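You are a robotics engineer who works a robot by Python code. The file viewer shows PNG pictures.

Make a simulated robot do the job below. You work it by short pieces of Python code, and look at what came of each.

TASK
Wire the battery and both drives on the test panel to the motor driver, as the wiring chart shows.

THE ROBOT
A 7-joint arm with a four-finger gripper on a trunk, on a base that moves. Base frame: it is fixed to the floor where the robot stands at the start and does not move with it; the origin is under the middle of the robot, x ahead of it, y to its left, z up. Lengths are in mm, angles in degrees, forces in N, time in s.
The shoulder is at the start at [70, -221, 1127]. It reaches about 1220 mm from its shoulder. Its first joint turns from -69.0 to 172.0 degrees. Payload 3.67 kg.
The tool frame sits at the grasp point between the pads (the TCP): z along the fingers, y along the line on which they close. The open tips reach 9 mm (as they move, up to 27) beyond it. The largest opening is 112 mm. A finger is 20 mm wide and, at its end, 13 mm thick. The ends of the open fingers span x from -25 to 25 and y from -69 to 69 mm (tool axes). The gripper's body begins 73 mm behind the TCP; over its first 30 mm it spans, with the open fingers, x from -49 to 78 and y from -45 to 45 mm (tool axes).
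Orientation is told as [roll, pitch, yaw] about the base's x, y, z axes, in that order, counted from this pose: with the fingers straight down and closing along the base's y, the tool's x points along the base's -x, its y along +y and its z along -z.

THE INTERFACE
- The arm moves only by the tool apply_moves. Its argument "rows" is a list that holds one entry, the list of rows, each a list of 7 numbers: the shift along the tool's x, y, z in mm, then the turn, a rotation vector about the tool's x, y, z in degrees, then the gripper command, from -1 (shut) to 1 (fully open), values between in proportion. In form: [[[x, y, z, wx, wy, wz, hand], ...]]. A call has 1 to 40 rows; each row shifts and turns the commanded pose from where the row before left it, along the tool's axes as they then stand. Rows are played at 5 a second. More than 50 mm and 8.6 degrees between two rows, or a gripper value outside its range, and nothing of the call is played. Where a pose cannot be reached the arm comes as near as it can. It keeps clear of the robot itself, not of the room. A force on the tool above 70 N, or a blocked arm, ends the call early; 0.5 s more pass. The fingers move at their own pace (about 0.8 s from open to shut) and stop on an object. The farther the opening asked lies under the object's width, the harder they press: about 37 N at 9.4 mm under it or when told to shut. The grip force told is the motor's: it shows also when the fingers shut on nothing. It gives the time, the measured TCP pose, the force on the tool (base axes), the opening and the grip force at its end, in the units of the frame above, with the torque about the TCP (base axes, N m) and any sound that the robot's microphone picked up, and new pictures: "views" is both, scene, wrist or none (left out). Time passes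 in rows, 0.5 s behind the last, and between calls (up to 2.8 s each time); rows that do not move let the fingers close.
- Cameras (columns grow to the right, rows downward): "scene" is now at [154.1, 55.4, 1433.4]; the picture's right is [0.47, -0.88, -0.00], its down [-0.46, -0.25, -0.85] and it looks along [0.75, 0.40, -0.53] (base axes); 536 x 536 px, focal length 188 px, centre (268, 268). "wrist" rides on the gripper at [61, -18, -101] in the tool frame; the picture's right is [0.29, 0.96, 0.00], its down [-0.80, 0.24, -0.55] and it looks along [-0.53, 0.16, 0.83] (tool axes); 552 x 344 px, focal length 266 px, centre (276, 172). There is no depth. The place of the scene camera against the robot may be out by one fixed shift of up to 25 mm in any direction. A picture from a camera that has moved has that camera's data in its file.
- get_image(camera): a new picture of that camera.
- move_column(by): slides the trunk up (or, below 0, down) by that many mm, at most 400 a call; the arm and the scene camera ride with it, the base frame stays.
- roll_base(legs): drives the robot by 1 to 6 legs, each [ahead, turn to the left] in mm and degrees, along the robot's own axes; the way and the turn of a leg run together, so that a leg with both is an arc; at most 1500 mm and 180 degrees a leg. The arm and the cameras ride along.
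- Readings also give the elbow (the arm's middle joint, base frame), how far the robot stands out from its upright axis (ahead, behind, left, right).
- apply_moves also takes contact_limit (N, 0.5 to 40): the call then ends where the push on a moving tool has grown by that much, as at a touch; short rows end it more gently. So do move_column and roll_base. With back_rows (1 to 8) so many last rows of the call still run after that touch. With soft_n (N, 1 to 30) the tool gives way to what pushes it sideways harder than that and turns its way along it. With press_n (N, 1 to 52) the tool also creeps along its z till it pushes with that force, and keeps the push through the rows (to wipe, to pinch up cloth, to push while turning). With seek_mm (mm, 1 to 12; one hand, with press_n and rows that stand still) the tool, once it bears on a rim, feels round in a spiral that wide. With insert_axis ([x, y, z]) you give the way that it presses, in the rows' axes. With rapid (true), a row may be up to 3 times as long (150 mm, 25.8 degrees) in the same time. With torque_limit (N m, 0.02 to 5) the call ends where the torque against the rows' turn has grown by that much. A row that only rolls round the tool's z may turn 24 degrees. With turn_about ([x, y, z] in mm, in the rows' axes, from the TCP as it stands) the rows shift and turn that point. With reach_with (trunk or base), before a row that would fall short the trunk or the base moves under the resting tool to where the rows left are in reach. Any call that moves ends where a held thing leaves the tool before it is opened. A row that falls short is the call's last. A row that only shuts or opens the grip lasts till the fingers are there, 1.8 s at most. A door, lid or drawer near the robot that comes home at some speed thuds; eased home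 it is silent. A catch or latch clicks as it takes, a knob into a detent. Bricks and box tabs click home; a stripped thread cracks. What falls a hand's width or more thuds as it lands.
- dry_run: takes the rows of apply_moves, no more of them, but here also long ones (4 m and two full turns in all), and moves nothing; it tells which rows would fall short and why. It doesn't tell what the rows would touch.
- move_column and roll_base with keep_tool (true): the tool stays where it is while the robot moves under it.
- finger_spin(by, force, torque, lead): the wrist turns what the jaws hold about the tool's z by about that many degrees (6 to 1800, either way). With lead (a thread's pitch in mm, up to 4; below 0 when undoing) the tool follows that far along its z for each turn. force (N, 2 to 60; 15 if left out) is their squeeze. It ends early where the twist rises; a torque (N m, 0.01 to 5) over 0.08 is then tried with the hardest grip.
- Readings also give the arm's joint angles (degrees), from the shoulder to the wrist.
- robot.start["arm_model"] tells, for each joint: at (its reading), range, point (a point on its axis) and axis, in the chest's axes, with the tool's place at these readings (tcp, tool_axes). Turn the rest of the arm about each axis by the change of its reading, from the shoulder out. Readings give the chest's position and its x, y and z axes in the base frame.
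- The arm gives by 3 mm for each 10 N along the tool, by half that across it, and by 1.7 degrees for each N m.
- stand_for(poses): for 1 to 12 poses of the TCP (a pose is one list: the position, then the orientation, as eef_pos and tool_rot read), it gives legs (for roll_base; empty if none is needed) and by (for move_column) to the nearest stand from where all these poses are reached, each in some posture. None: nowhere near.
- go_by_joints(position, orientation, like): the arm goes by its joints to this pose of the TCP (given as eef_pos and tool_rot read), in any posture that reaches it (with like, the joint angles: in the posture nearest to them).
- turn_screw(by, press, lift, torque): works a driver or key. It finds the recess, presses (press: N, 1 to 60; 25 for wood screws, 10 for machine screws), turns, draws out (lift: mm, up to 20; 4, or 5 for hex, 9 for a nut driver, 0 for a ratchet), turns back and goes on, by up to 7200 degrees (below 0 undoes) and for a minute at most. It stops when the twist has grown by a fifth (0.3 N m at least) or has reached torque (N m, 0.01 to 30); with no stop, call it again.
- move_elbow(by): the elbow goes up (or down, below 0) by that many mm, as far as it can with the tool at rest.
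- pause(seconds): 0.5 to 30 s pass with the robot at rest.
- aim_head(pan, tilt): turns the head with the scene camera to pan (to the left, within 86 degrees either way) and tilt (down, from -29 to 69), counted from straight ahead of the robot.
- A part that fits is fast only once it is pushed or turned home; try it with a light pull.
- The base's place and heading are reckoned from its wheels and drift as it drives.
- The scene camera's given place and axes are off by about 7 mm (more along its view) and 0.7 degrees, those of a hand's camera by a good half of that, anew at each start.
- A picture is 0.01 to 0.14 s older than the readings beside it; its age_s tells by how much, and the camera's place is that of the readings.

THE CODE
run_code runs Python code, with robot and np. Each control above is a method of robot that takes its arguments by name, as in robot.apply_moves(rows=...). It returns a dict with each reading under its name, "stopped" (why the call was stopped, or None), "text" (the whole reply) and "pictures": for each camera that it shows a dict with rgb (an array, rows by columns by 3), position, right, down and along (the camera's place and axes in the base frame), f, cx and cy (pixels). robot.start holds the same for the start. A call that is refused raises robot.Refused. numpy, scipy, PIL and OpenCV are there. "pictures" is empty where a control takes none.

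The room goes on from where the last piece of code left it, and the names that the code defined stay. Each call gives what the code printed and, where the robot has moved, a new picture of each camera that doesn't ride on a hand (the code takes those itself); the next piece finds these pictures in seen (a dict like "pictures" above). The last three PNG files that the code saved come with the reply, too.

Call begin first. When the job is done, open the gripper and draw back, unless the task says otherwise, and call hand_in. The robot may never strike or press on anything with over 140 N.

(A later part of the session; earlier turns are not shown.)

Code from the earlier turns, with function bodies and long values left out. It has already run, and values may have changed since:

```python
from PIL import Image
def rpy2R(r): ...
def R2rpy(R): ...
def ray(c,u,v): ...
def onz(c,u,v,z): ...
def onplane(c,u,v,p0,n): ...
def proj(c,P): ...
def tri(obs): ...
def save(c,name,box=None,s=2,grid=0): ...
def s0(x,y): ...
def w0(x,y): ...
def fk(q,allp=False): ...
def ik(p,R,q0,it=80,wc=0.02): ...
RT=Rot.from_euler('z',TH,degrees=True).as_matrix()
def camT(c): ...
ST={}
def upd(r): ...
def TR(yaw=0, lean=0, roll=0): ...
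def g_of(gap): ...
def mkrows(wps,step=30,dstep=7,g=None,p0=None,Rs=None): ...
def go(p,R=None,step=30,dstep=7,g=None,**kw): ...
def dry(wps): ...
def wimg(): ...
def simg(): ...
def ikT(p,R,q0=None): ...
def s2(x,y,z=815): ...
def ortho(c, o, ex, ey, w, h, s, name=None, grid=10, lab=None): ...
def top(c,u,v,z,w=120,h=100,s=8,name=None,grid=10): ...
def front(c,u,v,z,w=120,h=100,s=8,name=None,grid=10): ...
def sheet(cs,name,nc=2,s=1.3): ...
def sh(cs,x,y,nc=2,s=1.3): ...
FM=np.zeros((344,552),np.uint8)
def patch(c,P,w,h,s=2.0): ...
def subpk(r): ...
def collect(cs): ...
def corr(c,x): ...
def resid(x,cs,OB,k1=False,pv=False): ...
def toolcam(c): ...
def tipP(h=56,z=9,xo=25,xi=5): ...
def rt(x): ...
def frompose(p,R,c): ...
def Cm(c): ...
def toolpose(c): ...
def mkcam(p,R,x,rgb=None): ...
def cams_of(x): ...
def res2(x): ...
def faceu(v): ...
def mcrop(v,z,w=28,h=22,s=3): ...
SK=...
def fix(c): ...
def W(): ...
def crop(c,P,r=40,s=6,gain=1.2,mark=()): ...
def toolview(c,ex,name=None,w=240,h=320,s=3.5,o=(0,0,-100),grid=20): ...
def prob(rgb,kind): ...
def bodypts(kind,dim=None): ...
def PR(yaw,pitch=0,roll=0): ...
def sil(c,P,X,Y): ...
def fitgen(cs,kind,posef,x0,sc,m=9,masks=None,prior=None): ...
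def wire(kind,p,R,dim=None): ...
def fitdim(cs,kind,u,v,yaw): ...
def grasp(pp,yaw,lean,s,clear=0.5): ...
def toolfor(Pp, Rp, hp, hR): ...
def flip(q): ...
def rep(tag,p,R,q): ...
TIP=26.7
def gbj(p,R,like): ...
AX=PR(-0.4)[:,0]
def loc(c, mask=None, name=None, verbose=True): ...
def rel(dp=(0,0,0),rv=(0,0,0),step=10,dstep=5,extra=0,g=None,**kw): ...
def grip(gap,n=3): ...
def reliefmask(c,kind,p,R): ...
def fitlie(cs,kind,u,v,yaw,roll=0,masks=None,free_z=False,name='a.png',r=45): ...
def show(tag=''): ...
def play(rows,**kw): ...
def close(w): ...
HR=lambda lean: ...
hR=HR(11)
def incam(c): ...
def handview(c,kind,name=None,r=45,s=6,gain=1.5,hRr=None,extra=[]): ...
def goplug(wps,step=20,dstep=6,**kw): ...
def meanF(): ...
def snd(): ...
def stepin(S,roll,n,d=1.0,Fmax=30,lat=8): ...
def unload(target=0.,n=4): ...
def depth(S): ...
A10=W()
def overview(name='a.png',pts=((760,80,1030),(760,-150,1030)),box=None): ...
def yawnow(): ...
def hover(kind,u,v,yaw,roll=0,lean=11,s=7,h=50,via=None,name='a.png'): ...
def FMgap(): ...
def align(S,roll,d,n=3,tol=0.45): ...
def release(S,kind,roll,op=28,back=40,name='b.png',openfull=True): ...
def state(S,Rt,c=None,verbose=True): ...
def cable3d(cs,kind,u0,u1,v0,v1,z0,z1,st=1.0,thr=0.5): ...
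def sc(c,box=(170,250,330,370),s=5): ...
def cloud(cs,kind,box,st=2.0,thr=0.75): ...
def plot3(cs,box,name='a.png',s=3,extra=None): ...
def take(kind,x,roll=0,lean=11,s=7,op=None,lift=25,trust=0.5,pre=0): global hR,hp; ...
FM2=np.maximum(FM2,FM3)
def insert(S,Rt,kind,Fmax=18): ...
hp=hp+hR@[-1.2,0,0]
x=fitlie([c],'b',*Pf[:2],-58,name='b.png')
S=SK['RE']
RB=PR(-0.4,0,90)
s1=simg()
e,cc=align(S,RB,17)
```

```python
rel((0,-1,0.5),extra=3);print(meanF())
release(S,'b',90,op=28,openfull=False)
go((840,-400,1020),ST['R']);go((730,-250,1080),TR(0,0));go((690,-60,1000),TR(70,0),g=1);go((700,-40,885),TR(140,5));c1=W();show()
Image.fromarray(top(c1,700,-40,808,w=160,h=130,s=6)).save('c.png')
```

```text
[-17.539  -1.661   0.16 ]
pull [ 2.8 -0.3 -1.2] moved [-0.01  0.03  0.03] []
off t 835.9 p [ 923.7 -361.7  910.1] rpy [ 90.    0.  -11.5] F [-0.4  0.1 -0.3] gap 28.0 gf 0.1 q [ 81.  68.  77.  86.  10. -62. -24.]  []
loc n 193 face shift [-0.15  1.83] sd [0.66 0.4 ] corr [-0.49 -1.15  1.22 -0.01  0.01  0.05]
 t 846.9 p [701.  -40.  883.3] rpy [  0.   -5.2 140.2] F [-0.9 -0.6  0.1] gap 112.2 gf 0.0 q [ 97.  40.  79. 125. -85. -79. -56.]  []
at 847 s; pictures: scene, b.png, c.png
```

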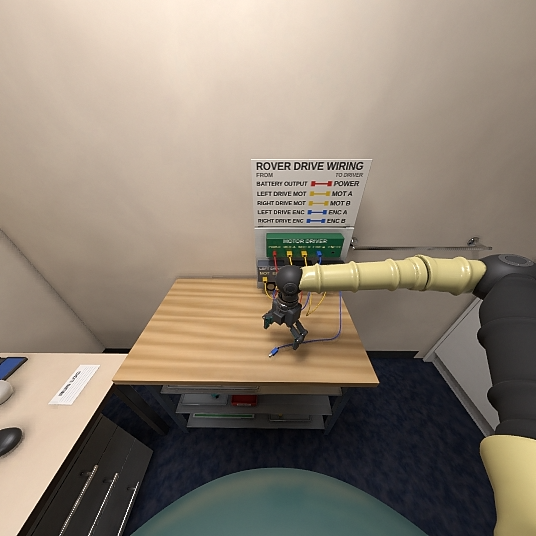

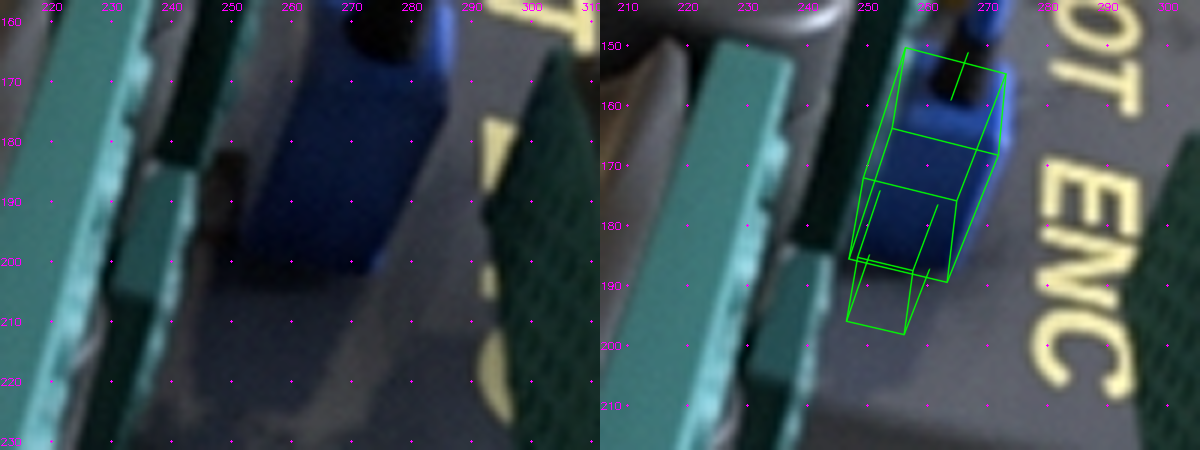

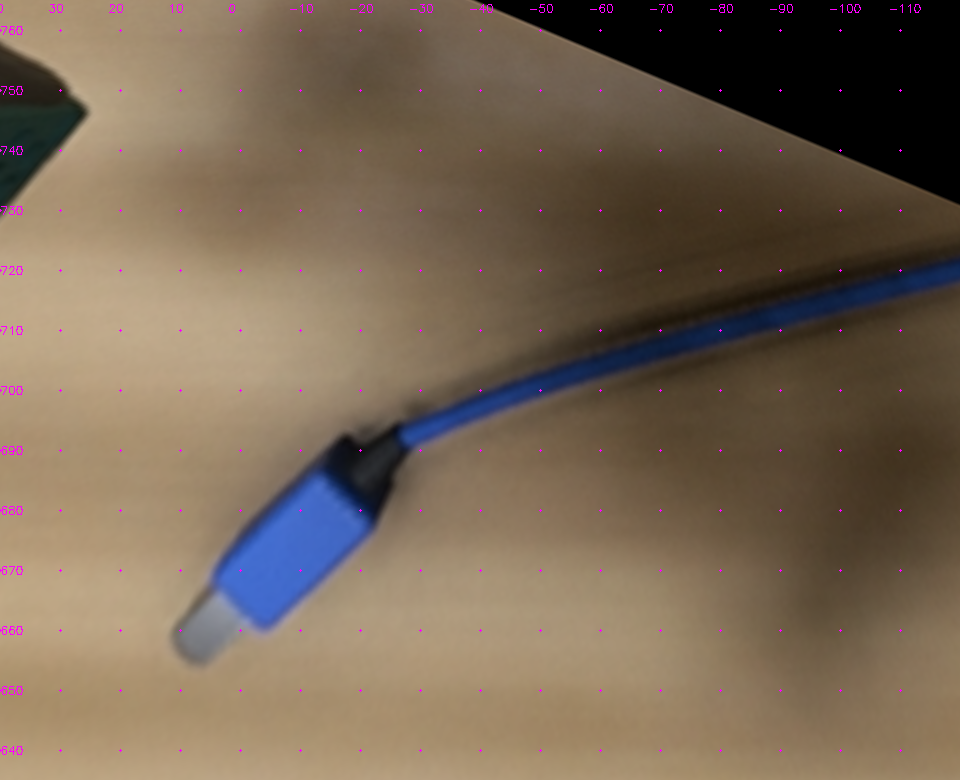

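```python
x=fitlie([c1],'b',668,-4,133,name='b.png')
pg,Rg=grasp(x[:2],x[3],11,8);go(pg+[0,0,45],Rg);c=W();x=fitlie([c],'b',*x[:2],x[3],name='b.png')
take('b',x,lean=11,s=8,op=32)
```

```text
fit b [667.53  -1.46 808.2  132.67] 3.3
fit b [667.34  -1.5  808.2  132.1 ] 3.9
fit b [668.36  -1.99 808.2  133.6 ] 3.8
touch True 801.0
fit b [666.15  -1.64 808.2  133.88] 7.1
setback 9.7 hp [-34.016  -0.4    30.939]
closed t 855.9 p [693.9 -28.6 833.4] rpy [  0.2 -10.8 132.6] F [-0.2 -0.6  0.1] gap 13.8 gf 36.7 q [ 93.  41.  78. 124. -85. -73. -51.]  ['mean force: [0.12, 0.08, 0.3]']
lifted t 857.4 p [693.9 -29.5 856.9] rpy [  0.2 -10.8 132.6] F [ 0.2 -0.9 -0.6] gap 13.8 gf 36.9 q [ 95.  41.  78. 124. -83. -74. -51.]  []
at 857 s; pictures: scene, b.png, a.png
```

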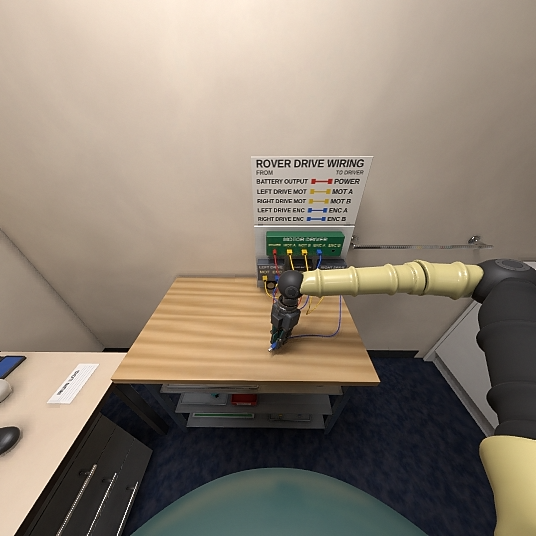

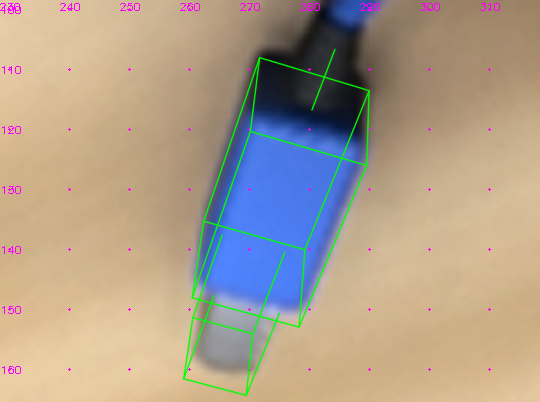

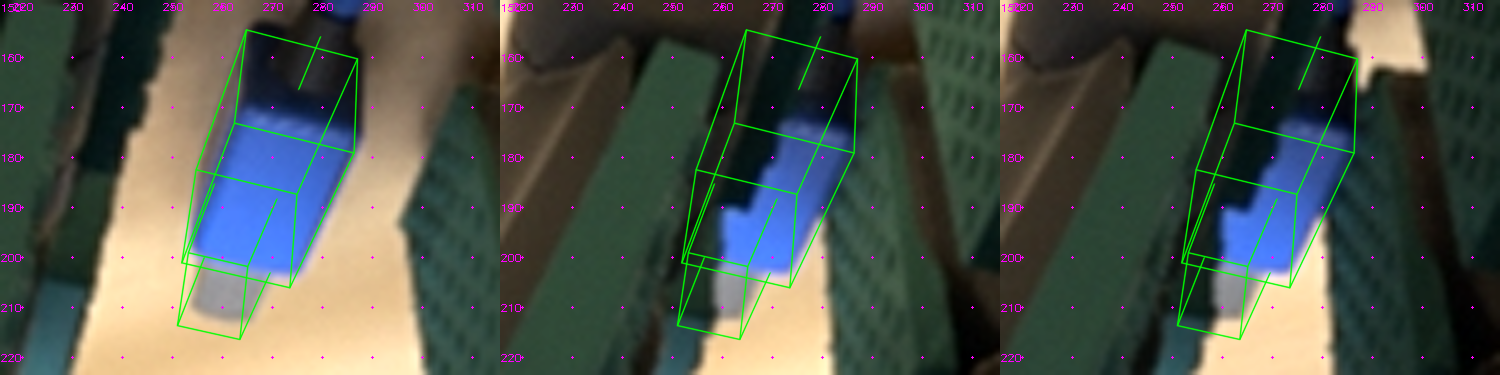

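```python
hp=hp+hR@[-0.5,0,-0.5]
S=SK['EB'];RB=PR(-0.4,0,90)
goplug([((680,-50,890),PR(115)),((720,-140,970),PR(55)),((790,-260,1040),PR(0))],step=12,contact_limit=5);show()
if not ST['r']['stopped']:
    goplug([((850,-275,1050),PR(-0.4,0,45)),((900,-265,1045),RB)],step=12,dstep=5);show();print(RT.T@ST['r']['elbow'])
    goplug([(S-AX*28,RB)],step=8,contact_limit=5);e,cc=align(S,RB,17)
    handview(cc,'b','a.png',r=45,s=8,gain=2.)
save(simg(),'b.png',box=(190,200,430,400),s=5)
```

```text
t 870.8 p [ 751.1 -259.1 1065.6] rpy [  0.1 -11.1   0.4] F [-0.2 -0.5 -0.7] gap 13.8 gf 36.8 q [117.  64.  80. 126. -82. -89.  62.]  []
 t 875.1 p [ 860.9 -289.5 1044.8] rpy [ 89.7  -0.4 -12.2] F [ 0.   0.  -0.5] gap 13.8 gf 37.1 q [ 84.  76.  89. 105.   2. -48.  -9.]  []
[ 384.311 -714.276 1098.9  ]
loc n 419 face shift [-1.    0.23] sd [0.44 0.22] corr [-0.65 -1.61  0.58  0.02  0.01  0.02]
plug front rel socket [-29.4   -0.77   0.59] turn needed [-0.09 -0.06 -0.55]
loc n 447 face shift [-0.36  0.22] sd [0.52 0.27] corr [-0.57 -0.94  0.63 -0.04  0.03  0.03]
plug front rel socket [-16.43  -0.84  -0.48] turn needed [-0.14 -0.06 -0.07]
loc n 468 face shift [-2.19  0.07] sd [0.22 0.27] corr [ 0.14 -1.94  0.17 -0.14  0.02  0.05]
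plug front rel socket [-16.61  -0.65  -0.55] turn needed [-0.14 -0.08 -0.03]
loc n 425 face shift [-2.13 -0.44] sd [0.32 0.31] corr [ 0.52 -1.59 -0.53 -0.1   0.05  0.01]
plug front rel socket [-17.73   0.72   0.16] turn needed [-0.12 -0.03 -0.  ]
at 879 s; pictures: scene, a.png, b.png
```

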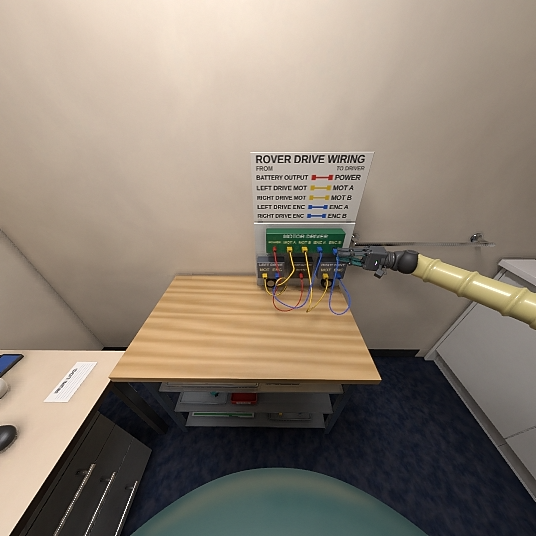

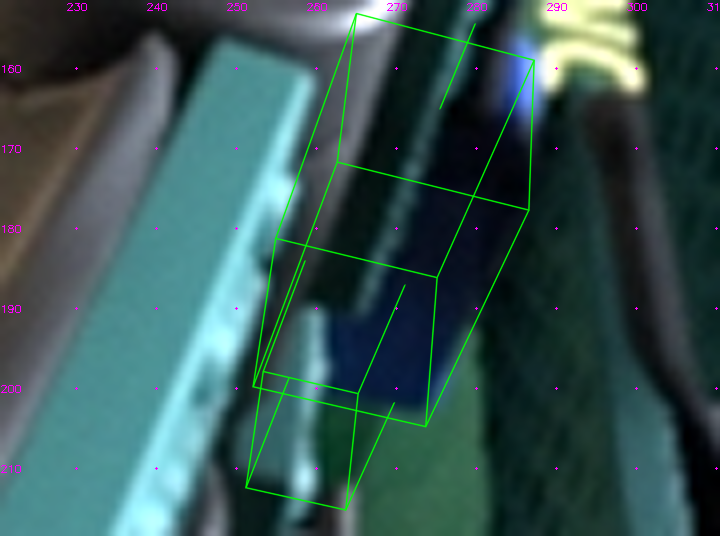

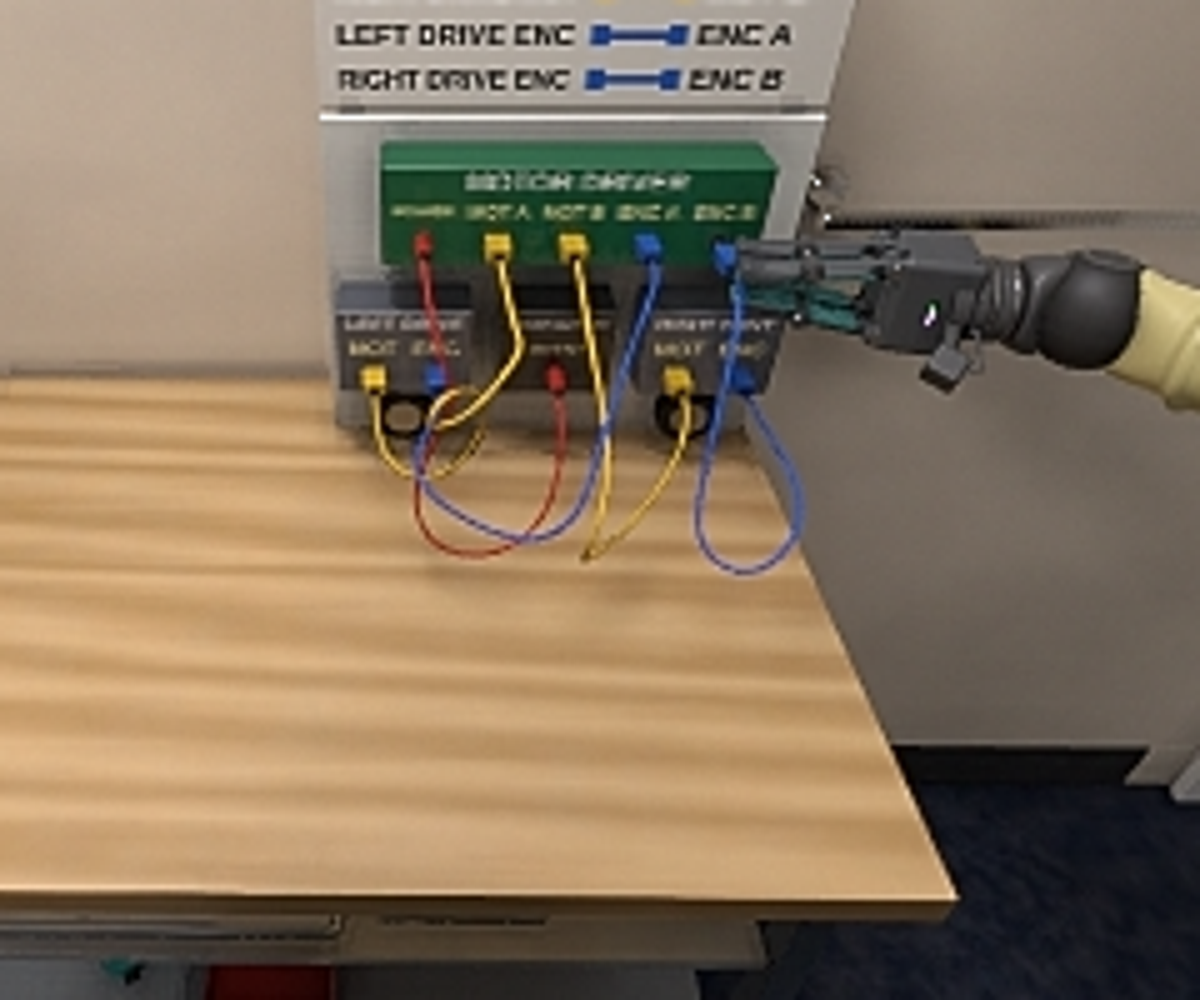

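```python
rel((0,-0.6,0));insert(S,RB,'b',Fmax=17)
```

```text
push t 882.9 p [ 922.9 -278.3 1044.5] rpy [ 90.4  -0.1 -11.5] F [ 0.1 -0.3  2.1] gap 13.8 gf 37.2 q [ 87.  69.  87.  96.   3. -51.  -8.] stopped in row 13: the force on the tool changed by as much as was ask []
loc n 424 face shift [-0.51 -0.37] sd [0.63 0.34] corr [-0.7  -1.32  0.15 -0.04  0.05  0.05]
plug front rel socket [-9.26 -0.11  0.15] turn needed [-0.19  0.11 -0.07]
0 e [-9.06 -0.14  0.07] F [-3.6  1.2  1.1] M [ 0.05 -0.07  0.14] 13.8 [] None
1 e [-7.72 -0.2   0.14] F [-3.5  2.2  1.2] M [-0.01 -0.08  0.16] 13.8 [] None
2 e [-6.57 -0.18  0.17] F [-4.   2.5  1.9] M [-0.01 -0.04  0.16] 13.8 [] None
3 e [-5.97 -0.17  0.15] F [-5.6  1.7  0.6] M [ 0.05 -0.09  0.26] 13.8 [] None
4 e [-5.11 -0.18  0.18] F [-8.3 -0.1  0.9] M [-0.01 -0.03  0.24] 13.8 [] None
5 e [-4.68 -0.23  0.23] F [-10.1   0.4   0.7] M [ 0.03 -0.06  0.21] 13.8 [] None
6 e [-4.04 -0.21  0.18] F [-11.6   0.9   0.1] M [-0.04 -0.01  0.36] 13.8 [] None
7 e [-1.66 -0.24  0.25] F [-8.9  1.2  0.6] M [ 0.03 -0.03  0.28] 13.8 [] None
8 e [-0.27 -0.19  0.19] F [-9.   2.1  1. ] M [ 0.   -0.04  0.24] 13.8 ['heard: snap'] None
9 e [ 0.03 -0.21  0.19] F [-12.5   1.2   0.5] M [ 0.   -0.04  0.32] 13.8 [] None
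10 e [ 0.03 -0.21  0.2 ] F [-14.1   1.   -0. ] M [ 0.05 -0.02  0.32] 13.8 [] None
11 e [ 0.04 -0.22  0.22] F [-19.7   0.8  -0.3] M [-0.01 -0.01  0.35] 13.8 [] None
at 891 s; pictures: scene, a.png
```

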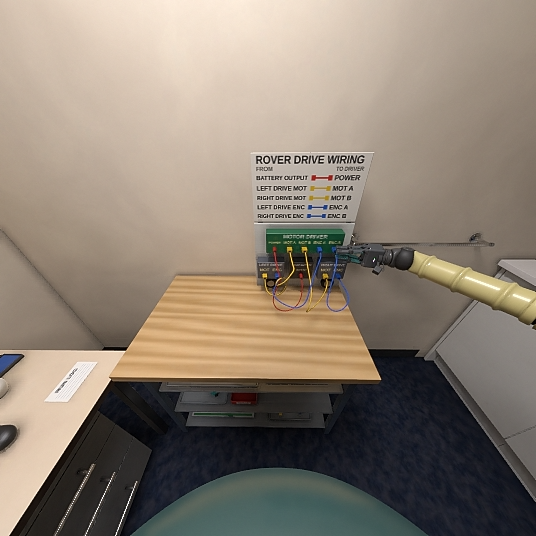

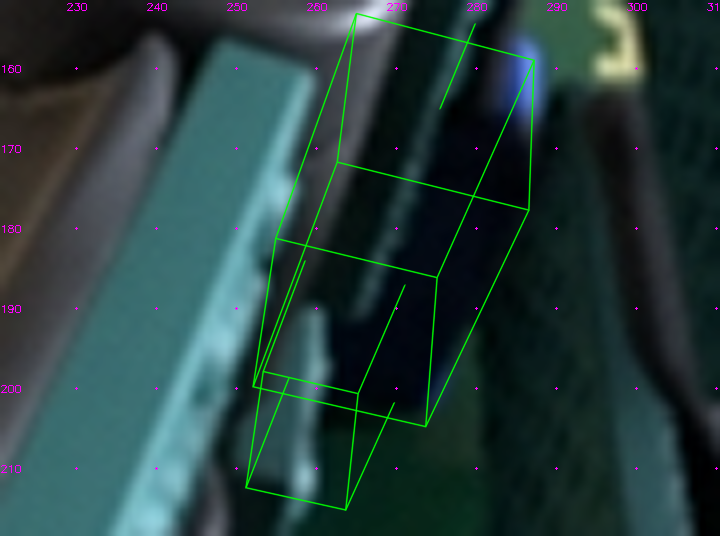

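```python
release(S,'b',90,op=28,openfull=False)
KIND=dict(LM='y',LE='b',BAT='r',RM='y',RE='b',PW='r',MA='y',MB='y',EA='b',EB='b')
go((900,-400,1044),ST['R'],g=1);go((905,-420,985),TR(0,-5,90));show();G1=W()
go((820,-420,1080),ST['R']);go((730,-300,1150),TR(0,10));go((740,100,1120),TR(-20,15));
dry([((900,190,1000),TR(-65,35)),((935,150,925),TR(-75,42))]);print(ikT((935,150,925),TR(-75,42)))
save(G1,'a.png',s=2)
```

```text
pull [3.1 3.  2. ] moved [-0.01  0.01 -0.04] []
off t 904.4 p [ 924.2 -318.1 1044.9] rpy [ 90.1   0.4 -11.7] F [-0.4  0.4  0.1] gap 28.0 gf 0.0 q [ 86.  71.  86.  94.   4. -55.  -8.]  []
loc n 636 face shift [-1.49  0.62] sd [0.25 0.2 ] corr [ 0.14 -1.33  0.78 -0.06  0.04  0.01]
 t 907.9 p [ 903.  -421.9  984.7] rpy [90.2  0.1  4.7] F [ 0.5  0.1 -0.1] gap 111.4 gf 0.0 q [ 82.  67.  84.  75.   1. -86. -13.]  []
every row is in reach
(array([116.864, -14.671,  44.074,  71.849, -68.314, -89.342, 143.77 ]), np.float64(2.444927891657081e-13), np.float64(3.775259720299174e-14))
at 916 s; pictures: scene, b.png, a.png
```

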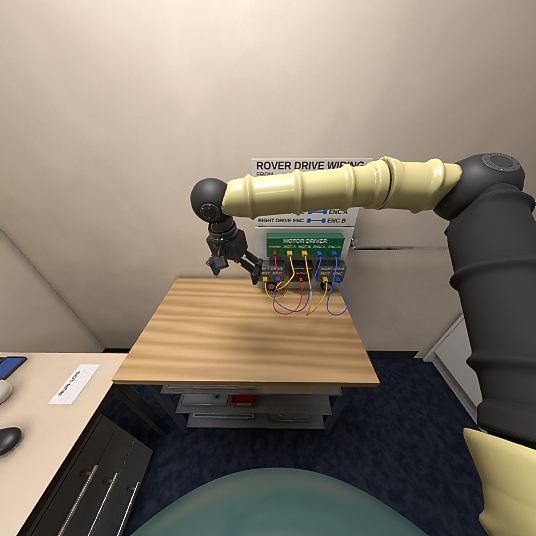

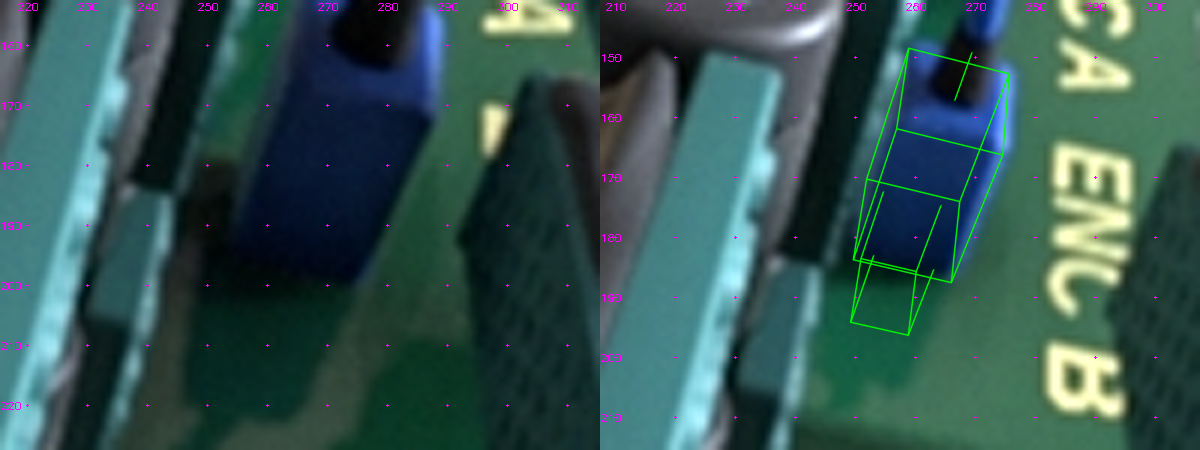

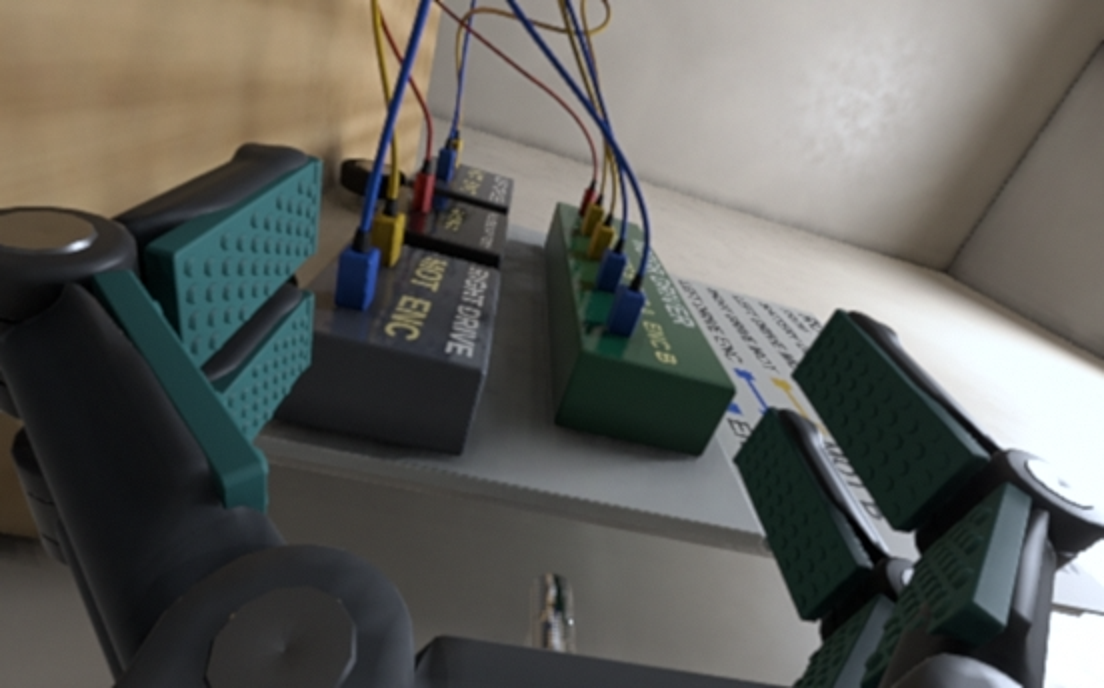

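```python
go((880,190,1020),TR(-60,30));go((930,135,920),TR(-68,38),step=15,contact_limit=6);show();print(RT.T@ST['r']['elbow']);G2=W();G2=loc(G2,FM) or G2
go((925,120,1050),TR(-62,36),step=15,contact_limit=6);G3=W();G3=loc(G3,FM) or G3
G1=loc(G1,FM) or G1
def seatview(c,k): return crop(c,SK[k]-AX*10,r=28,s=6,gain=1.6,mark=wire(KIND[k],SK[k],PR(-0.4,0,90))[:6])
sheet([seatview(G3,'PW'),seatview(G3,'MA'),seatview(G3,'MB'),seatview(G1,'EA'),seatview(G1,'EB'),seatview(G2,'LM'),seatview(G2,'LE'),seatview(G1,'BAT'),seatview(G1,'RM'),seatview(G1,'RE')],'a.png',nc=5,s=1)
sheet([G2,G3],'b.png',s=1.5)
```

```text
t 923.1 p [929.6 135.5 920.2] rpy [  0.3 -38.2 -68.3] F [-0.4  0.5  0.2] gap 111.4 gf 0.1 q [108.  -3.  62.  79. -88. -97. 144.]  []
[ 710.678 -155.551 1269.9  ]
loc n 182 face shift [-0.89  0.14] sd [0.27 0.1 ] corr [-0.26 -0.29  0.14  0.01 -0.01 -0.02]
loc n 387 face shift [-0.16 -0.2 ] sd [0.51 0.23] corr [-0.01 -0.04 -0.08  0.06 -0.04 -0.05]
loc n 204 face shift [-1.02 -0.09] sd [0.5  0.21] corr [ 0.3  -0.47 -0.11  0.01  0.02  0.01]
at 929 s; pictures: scene, a.png, b.png
```

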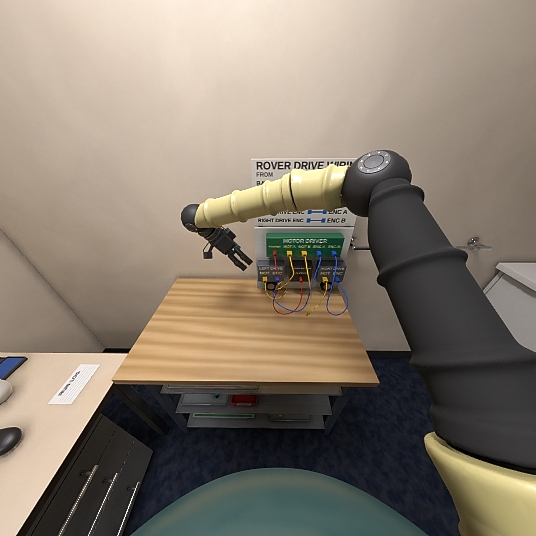

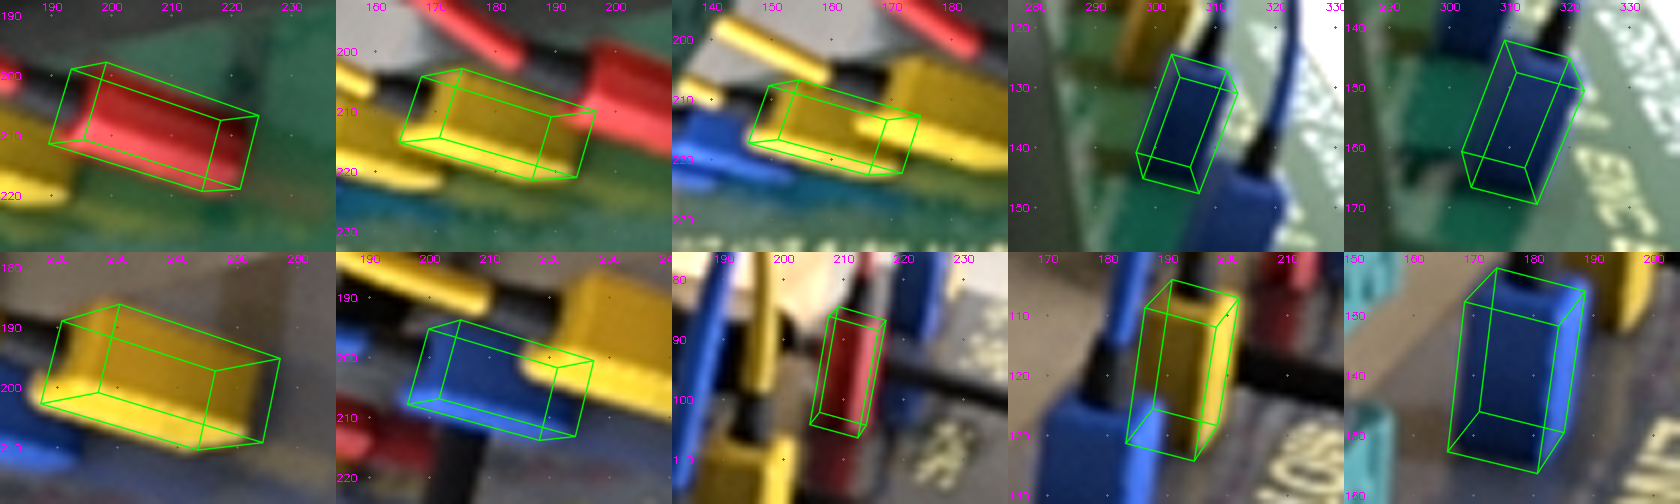

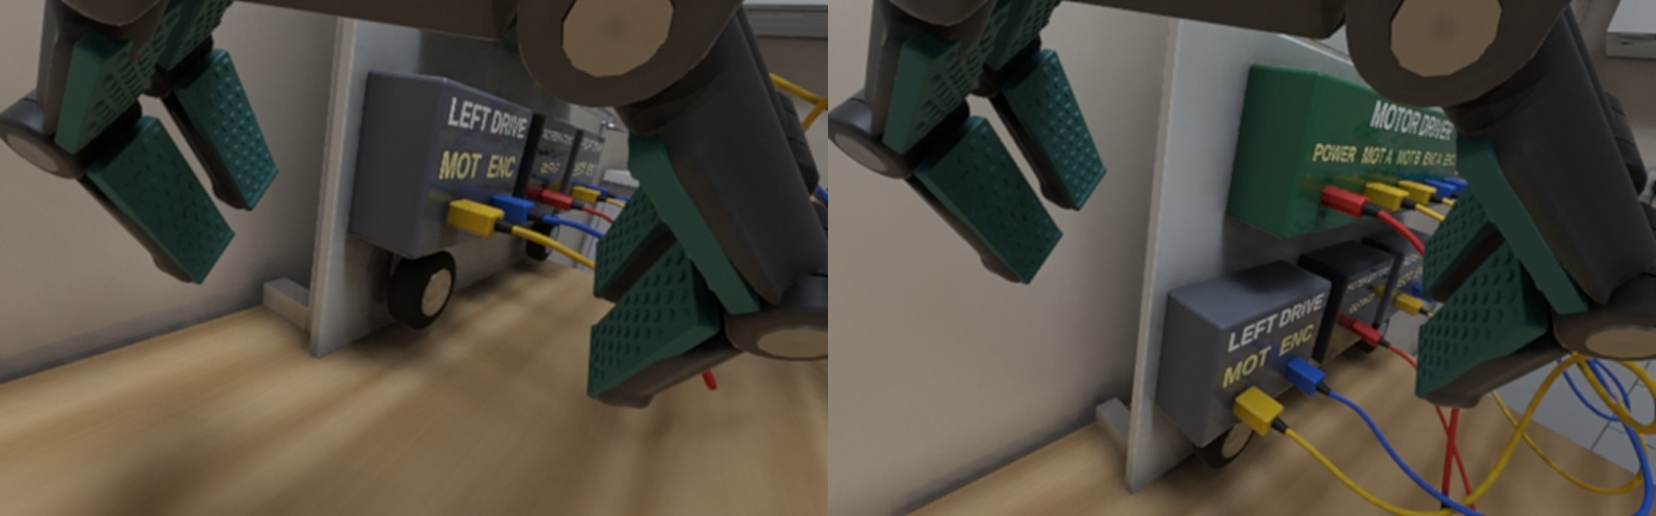

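```python
go((935,110,925),TR(-68,30),step=15,contact_limit=6);show();G4=W();G4=loc(G4,FM) or G4
def seatfit(cs,k):
    kind=KIND[k];B=bodypts(kind)@PR(-0.4,0,90).T+SK[k]
    ms=[reliefmask(c,kind,SK[k],PR(-0.4)) for c in cs]
    x,e=fitgen(cs,kind,lambda x:B+x,[0,0,0],[1,1,1],m=7,masks=ms,prior=lambda x:x[1:]*8);return x.round(2),round(e,1)
print('LM just after insertion',seatfit([loc(A10,FM)],'LM'))
for c in(G2,G3,G4):print('LM',seatfit([c],'LM'),'LE',seatfit([c],'LE'))
print('PW',seatfit([G3],'PW'),'RM',seatfit([G1],'RM'),'RE',seatfit([G1],'RE'),'BAT',seatfit([G1],'BAT'))
sheet([crop(G4,SK['LM']-AX*10,r=35,s=10,gain=1.6),crop(G4,SK['LM']-AX*10,r=35,s=10,gain=1.6,mark=wire('y',SK['LM'],PR(-0.4,0,90))[:6])],'a.png',s=1)
```

```text
t 934.4 p [935.2 109.3 922.9] rpy [  0.  -29.8 -68.3] F [ 0.7  0.6 -0.2] gap 111.4 gf 0.1 q [110.   2.  61.  82. -84. -90. 142.]  []
loc n 225 face shift [-0.22  0.91] sd [0.16 0.15] corr [ 0.29 -0.51  0.97  0.06  0.01 -0.07]
loc n 385 face shift [-1.74 -0.26] sd [0.08 0.07] corr [-0.15 -1.85 -0.33 -0.   -0.01 -0.  ]
LM just after insertion (array([-0.47,  0.05, -0.05]), np.float64(5.5))
LM (array([-2.02, -0.03,  0.06]), np.float64(3.6)) LE (array([-2.14, -0.03,  0.25]), np.float64(12.6))
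LM (array([-1.67, -0.09,  0.11]), np.float64(6.2)) LE (array([ 3.75, -0.04,  0.08]), np.float64(10.5))
LM (array([-2.04, -0.04,  0.07]), np.float64(3.3)) LE (array([ 3.58, -0.07,  0.3 ]), np.float64(12.5))
PW (array([-0.22, -0.03,  0.14]), np.float64(3.1)) RM (array([-2.85,  0.03,  0.14]), np.float64(9.6)) RE (array([1.8 , 0.04, 0.24]), np.float64(11.6)) BAT (array([4.65, 0.01, 0.05]), np.float64(6.9))
at 934 s; pictures: scene, a.png
```

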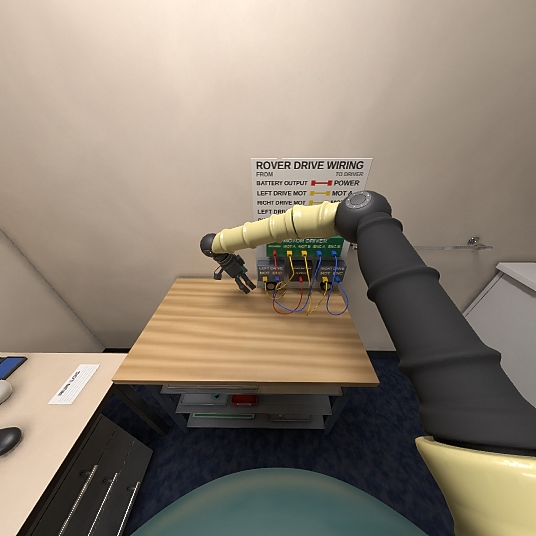

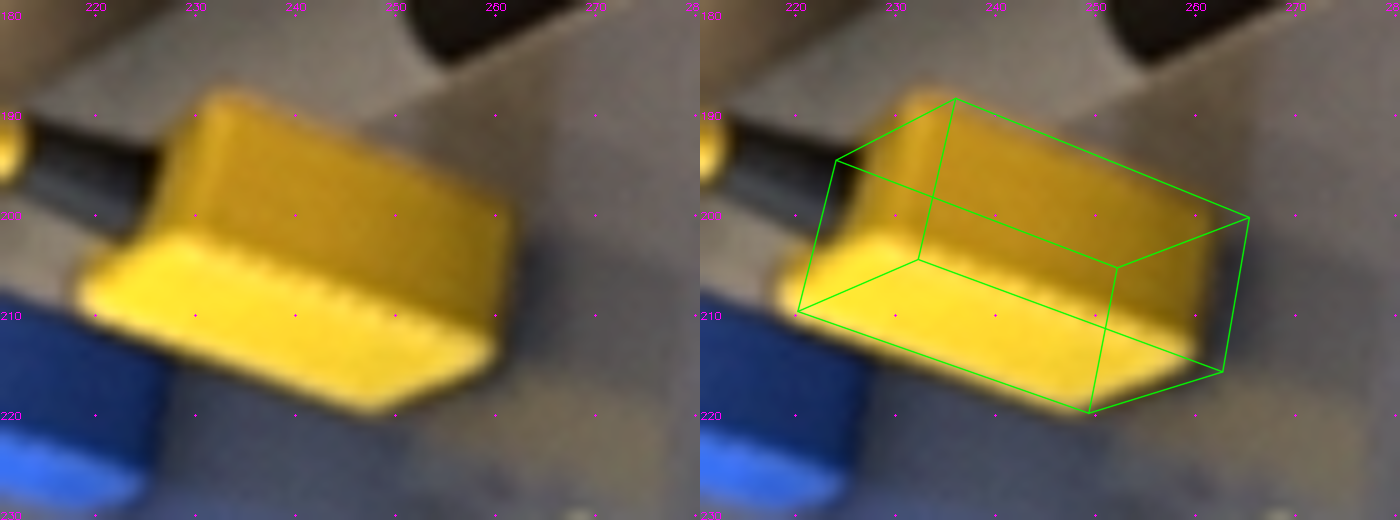

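```python
S=SK['LM'];Rg=TR(-0.4,11,-12);print(Rg[:,2])
tipc=np.array([-25,-0.4,TIP]);P1=S-AX*36+[0,0,-2.5];pg=P1-Rg@tipc
go((900,130,1010),TR(-30,15),g=g_of(24));go(pg-Rg[:,2]*45+[0,50,0],Rg,step=12);go(pg-Rg[:,2]*30,Rg,step=6,contact_limit=4);show();c=W();c=loc(c,FM2) or c
print('tip rel',c['tp']+c['tR']@tipc-P1);save(c,'a.png',s=2)
```

```text
[ 0.189 -0.205 -0.96 ]
 t 940.1 p [901.3  39.9 957.2] rpy [-12.1 -10.8   2. ] F [-0.1  0.4 -0.7] gap 24.1 gf 0.1 q [111.  19.  68.  98. -86. -82.  75.]  []
loc n 82 face shift [ 0.11 -0.56] sd [0.07 0.04] corr [ 0.18  0.01 -0.61  0.03  0.01  0.01]
tip rel [-5.314  7.268 28.104]
at 940 s; pictures: scene, a.png
```

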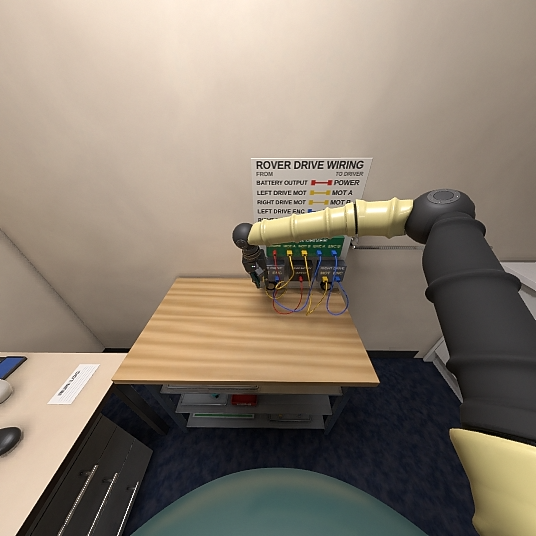

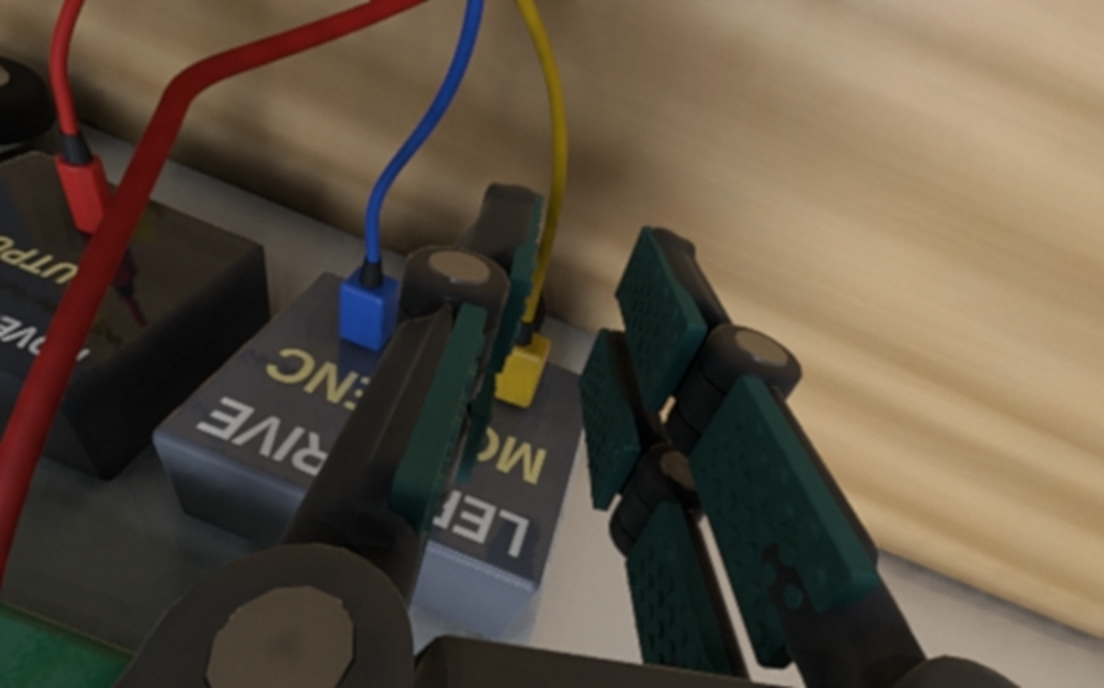

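```python
rel(P1-(c['tp']+c['tR']@tipc),step=3,contact_limit=4);show();grip(12,4);c=W();c=loc(c,FM2) or c
e=c['tp']+c['tR']@tipc-P1;print('tip rel',e,meanF());rel((0,-e[1]*.7,-e[2]*.7))
hp=tipc+Rg.T@(AX*25.2+[0,0,2.5]);hR=Rg.T@PR(-0.4,0,90)
rel(AX*12,step=0.7,contact_limit=3);show();e,rv,cc=state(S,90);save(cc,'a.png',box=(200,110,340,250),s=6)
```

```text
t 942.5 p [906.1  32.6 928.4] rpy [-12.1 -10.8   2. ] F [ 0.  -0.8  0.2] gap 24.1 gf 0.0 q [109.  19.  67.  98. -88. -81.  75.]  []
loc n 86 face shift [-0.45 -0.04] sd [0.04 0.08] corr [ 0.   -0.46 -0.13 -0.06 -0.   -0.  ]
tip rel [-0.244  0.048  1.013] [ 0.032  0.106 -0.12 ]
 t 947.8 p [916.5  32.9 927.7] rpy [-12.2 -10.7   2.1] F [-1.4  0.6  0.8] gap 11.7 gf 0.3 q [109.  19.  67.  96. -87. -81.  74.] stopped in row 16: the force on the tool changed by as much as was ask []
loc n 81 face shift [-0.42  0.5 ] sd [0.12 0.07] corr [-0.42 -0.19  0.66 -0.05  0.01 -0.04]
plug front rel socket [-1.58  0.17  0.62] turn needed [ 0.13 -0.1  -0.16]
at 948 s; pictures: scene, a.png
```

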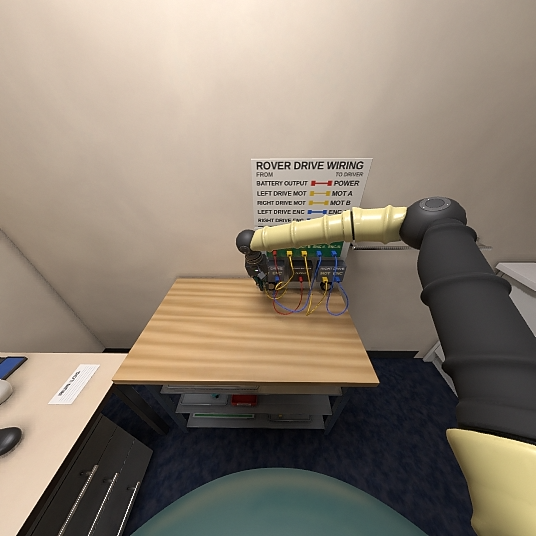

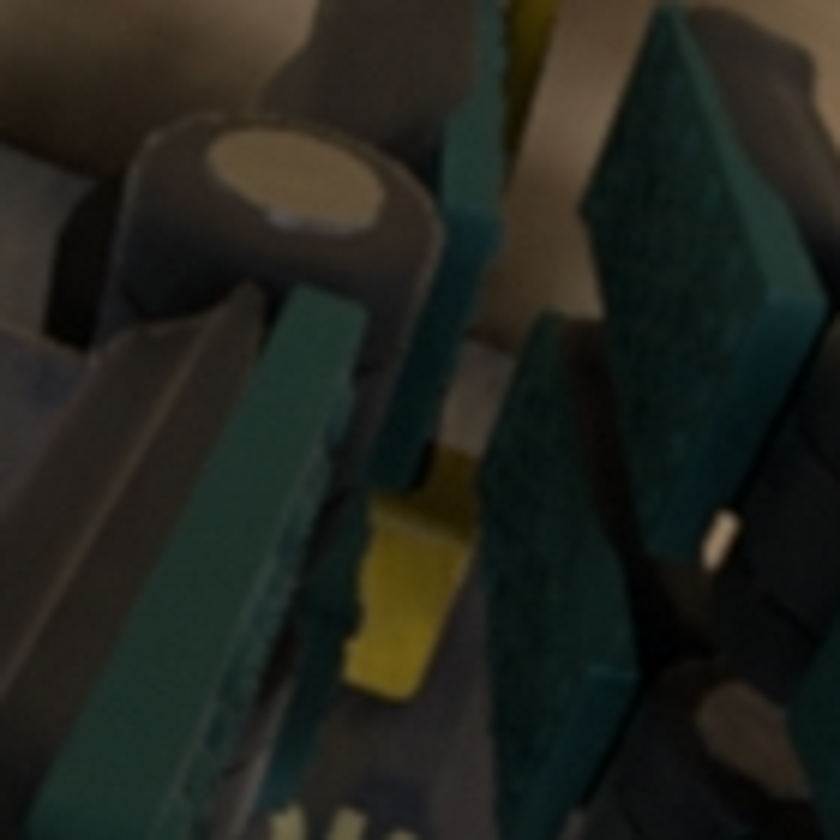

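```python
cc=stepin(S,0,10,d=1.1,Fmax=19,lat=7)
rel(-AX*13,step=2);grip(24,3);rel(ST['R']@[0,0,-45],step=6,contact_limit=4);show()
go((900,130,1000),TR(-40,20),step=15,g=1);go((935,110,925),TR(-68,30),step=15,contact_limit=6);G5=W();G5=loc(G5,FM) or G5
print('LM',seatfit([G5],'LM'))
sheet([crop(c,SK['LM']-AX*10,r=35,s=10,gain=1.6,mark=wire('y',SK['LM'],PR(-0.4,0,90))[:6]+wire('b',SK['LE'],PR(-0.4,0,90))[:6]) for c in(G4,G5)],'a.png',s=1)
```

```text
0 e [-1.37  0.17  0.49] F [-3.3  0.5 -0.2] M [0.03 0.07 0.05] 11.7 [] None
1 e [-1.06  0.48  0.27] F [-6.2  0.7 -0. ] M [-0.01  0.17  0.07] 11.7 [] None
2 e [-1.    0.55  0.21] F [-7.7  0.6 -0.2] M [0.01 0.16 0.01] 12.5 [] None
3 e [-0.15  1.03  1.2 ] F [-11.3   0.5  -0. ] M [ 0.04  0.22 -0.02] 12.5 [] None
4 e [-0.07  1.06  1.01] F [-13.    2.2   1.3] M [ 0.02  0.23 -0.03] 12.5 [] None
5 e [0.07 1.28 1.2 ] F [-16.    0.3   0.2] M [ 0.02  0.29 -0.06] 12.5 [] None
6 e [0.12 1.26 1.08] F [-19.2   1.1   1.5] M [ 0.03  0.33 -0.11] 12.5 [] None
 t 957.9 p [902.7  42.1 972.3] rpy [-12.4 -10.7   2.1] F [ 0.6 -0.6 -0.3] gap 24.0 gf 0.0 q [112.  19.  68.  97. -84. -83.  74.]  []
loc n 233 face shift [-1.35  0.07] sd [0.2  0.08] corr [-0.29 -0.74  0.13 -0.01 -0.   -0.02]
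LM (array([-0.44, -0.03,  0.06]), np.float64(3.2))
at 963 s; pictures: scene, a.png
```

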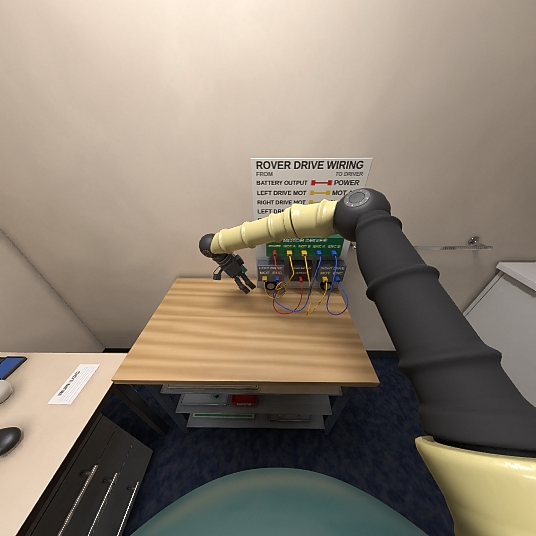

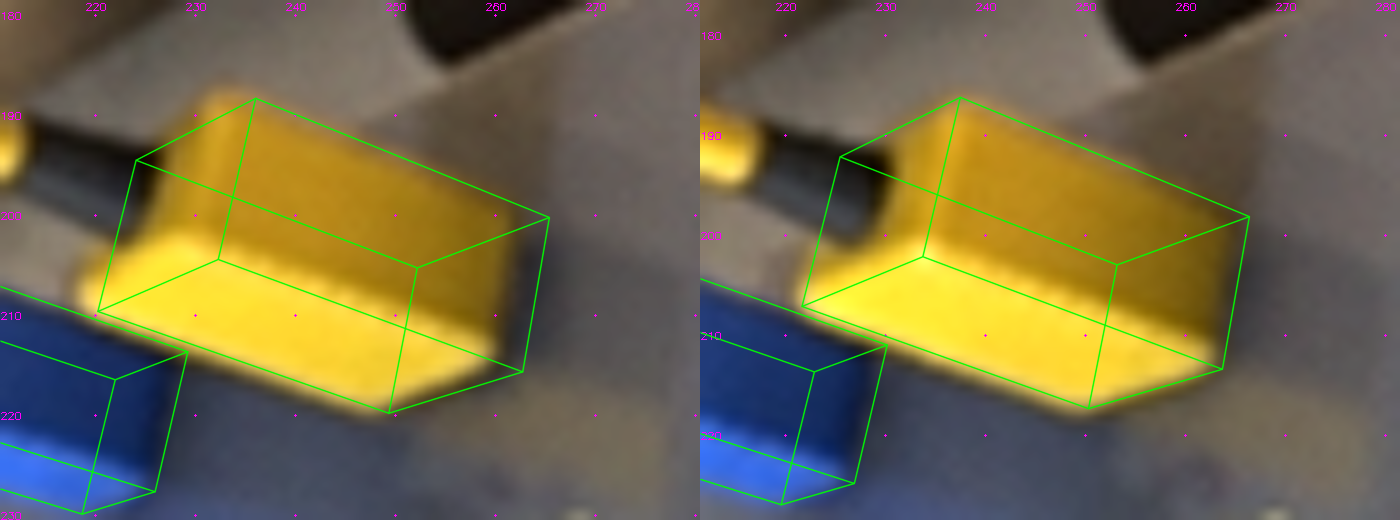

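```python
go((900,140,1060),TR(-40,20),step=15);go((900,90,1175),TR(0,0))
GV={}
for v in(0,-85,-170,-275):
    go((925,v,1170),TR(0,0),step=20);c=W();GV[v]=loc(c,FM,verbose=False) or c
ims=[]
for k,v in dict(PW=0,MA=-85,MB=-170,EA=-170,EB=-275,LM=0,LE=-85,BAT=-85,RM=-275,RE=-275).items():
    c=GV[v];ims.append(crop(c,SK[k]-AX*13,r=20,s=8,gain=1.4,mark=wire(KIND[k],SK[k],PR(-0.4,0,90))[:2]))
sheet(ims,'a.png',nc=5,s=1)
go((720,-250,1200),TR(0,10));go((660,-130,1120),TR(0,40));Z=W();save(dict(Z,rgb=np.ascontiguousarray(Z['rgb'][::-1,::-1])),'b.png',s=2)
go((520,-380,1200),TR(0,10));show();upd(robot.pause(seconds=3));save(simg(),'c.png',box=(220,140,400,340),s=6)
```

```text
t 979.9 p [ 652.8 -169.1 1142.2] rpy [  0.2 -32.3  -0.3] F [ 0.3 -0.2 -0.2] gap 112.0 gf 0.0 q [126.  60.  86. 144. -90. -88.  85.]  ['out of reach, approached as far as the arm can: row 2 (row 2: joint 4 at its end (1 is at the shoulder); short by 29.0 mm and 2.0 degrees)']
at 983 s; pictures: scene, a.png, b.png, c.png
```

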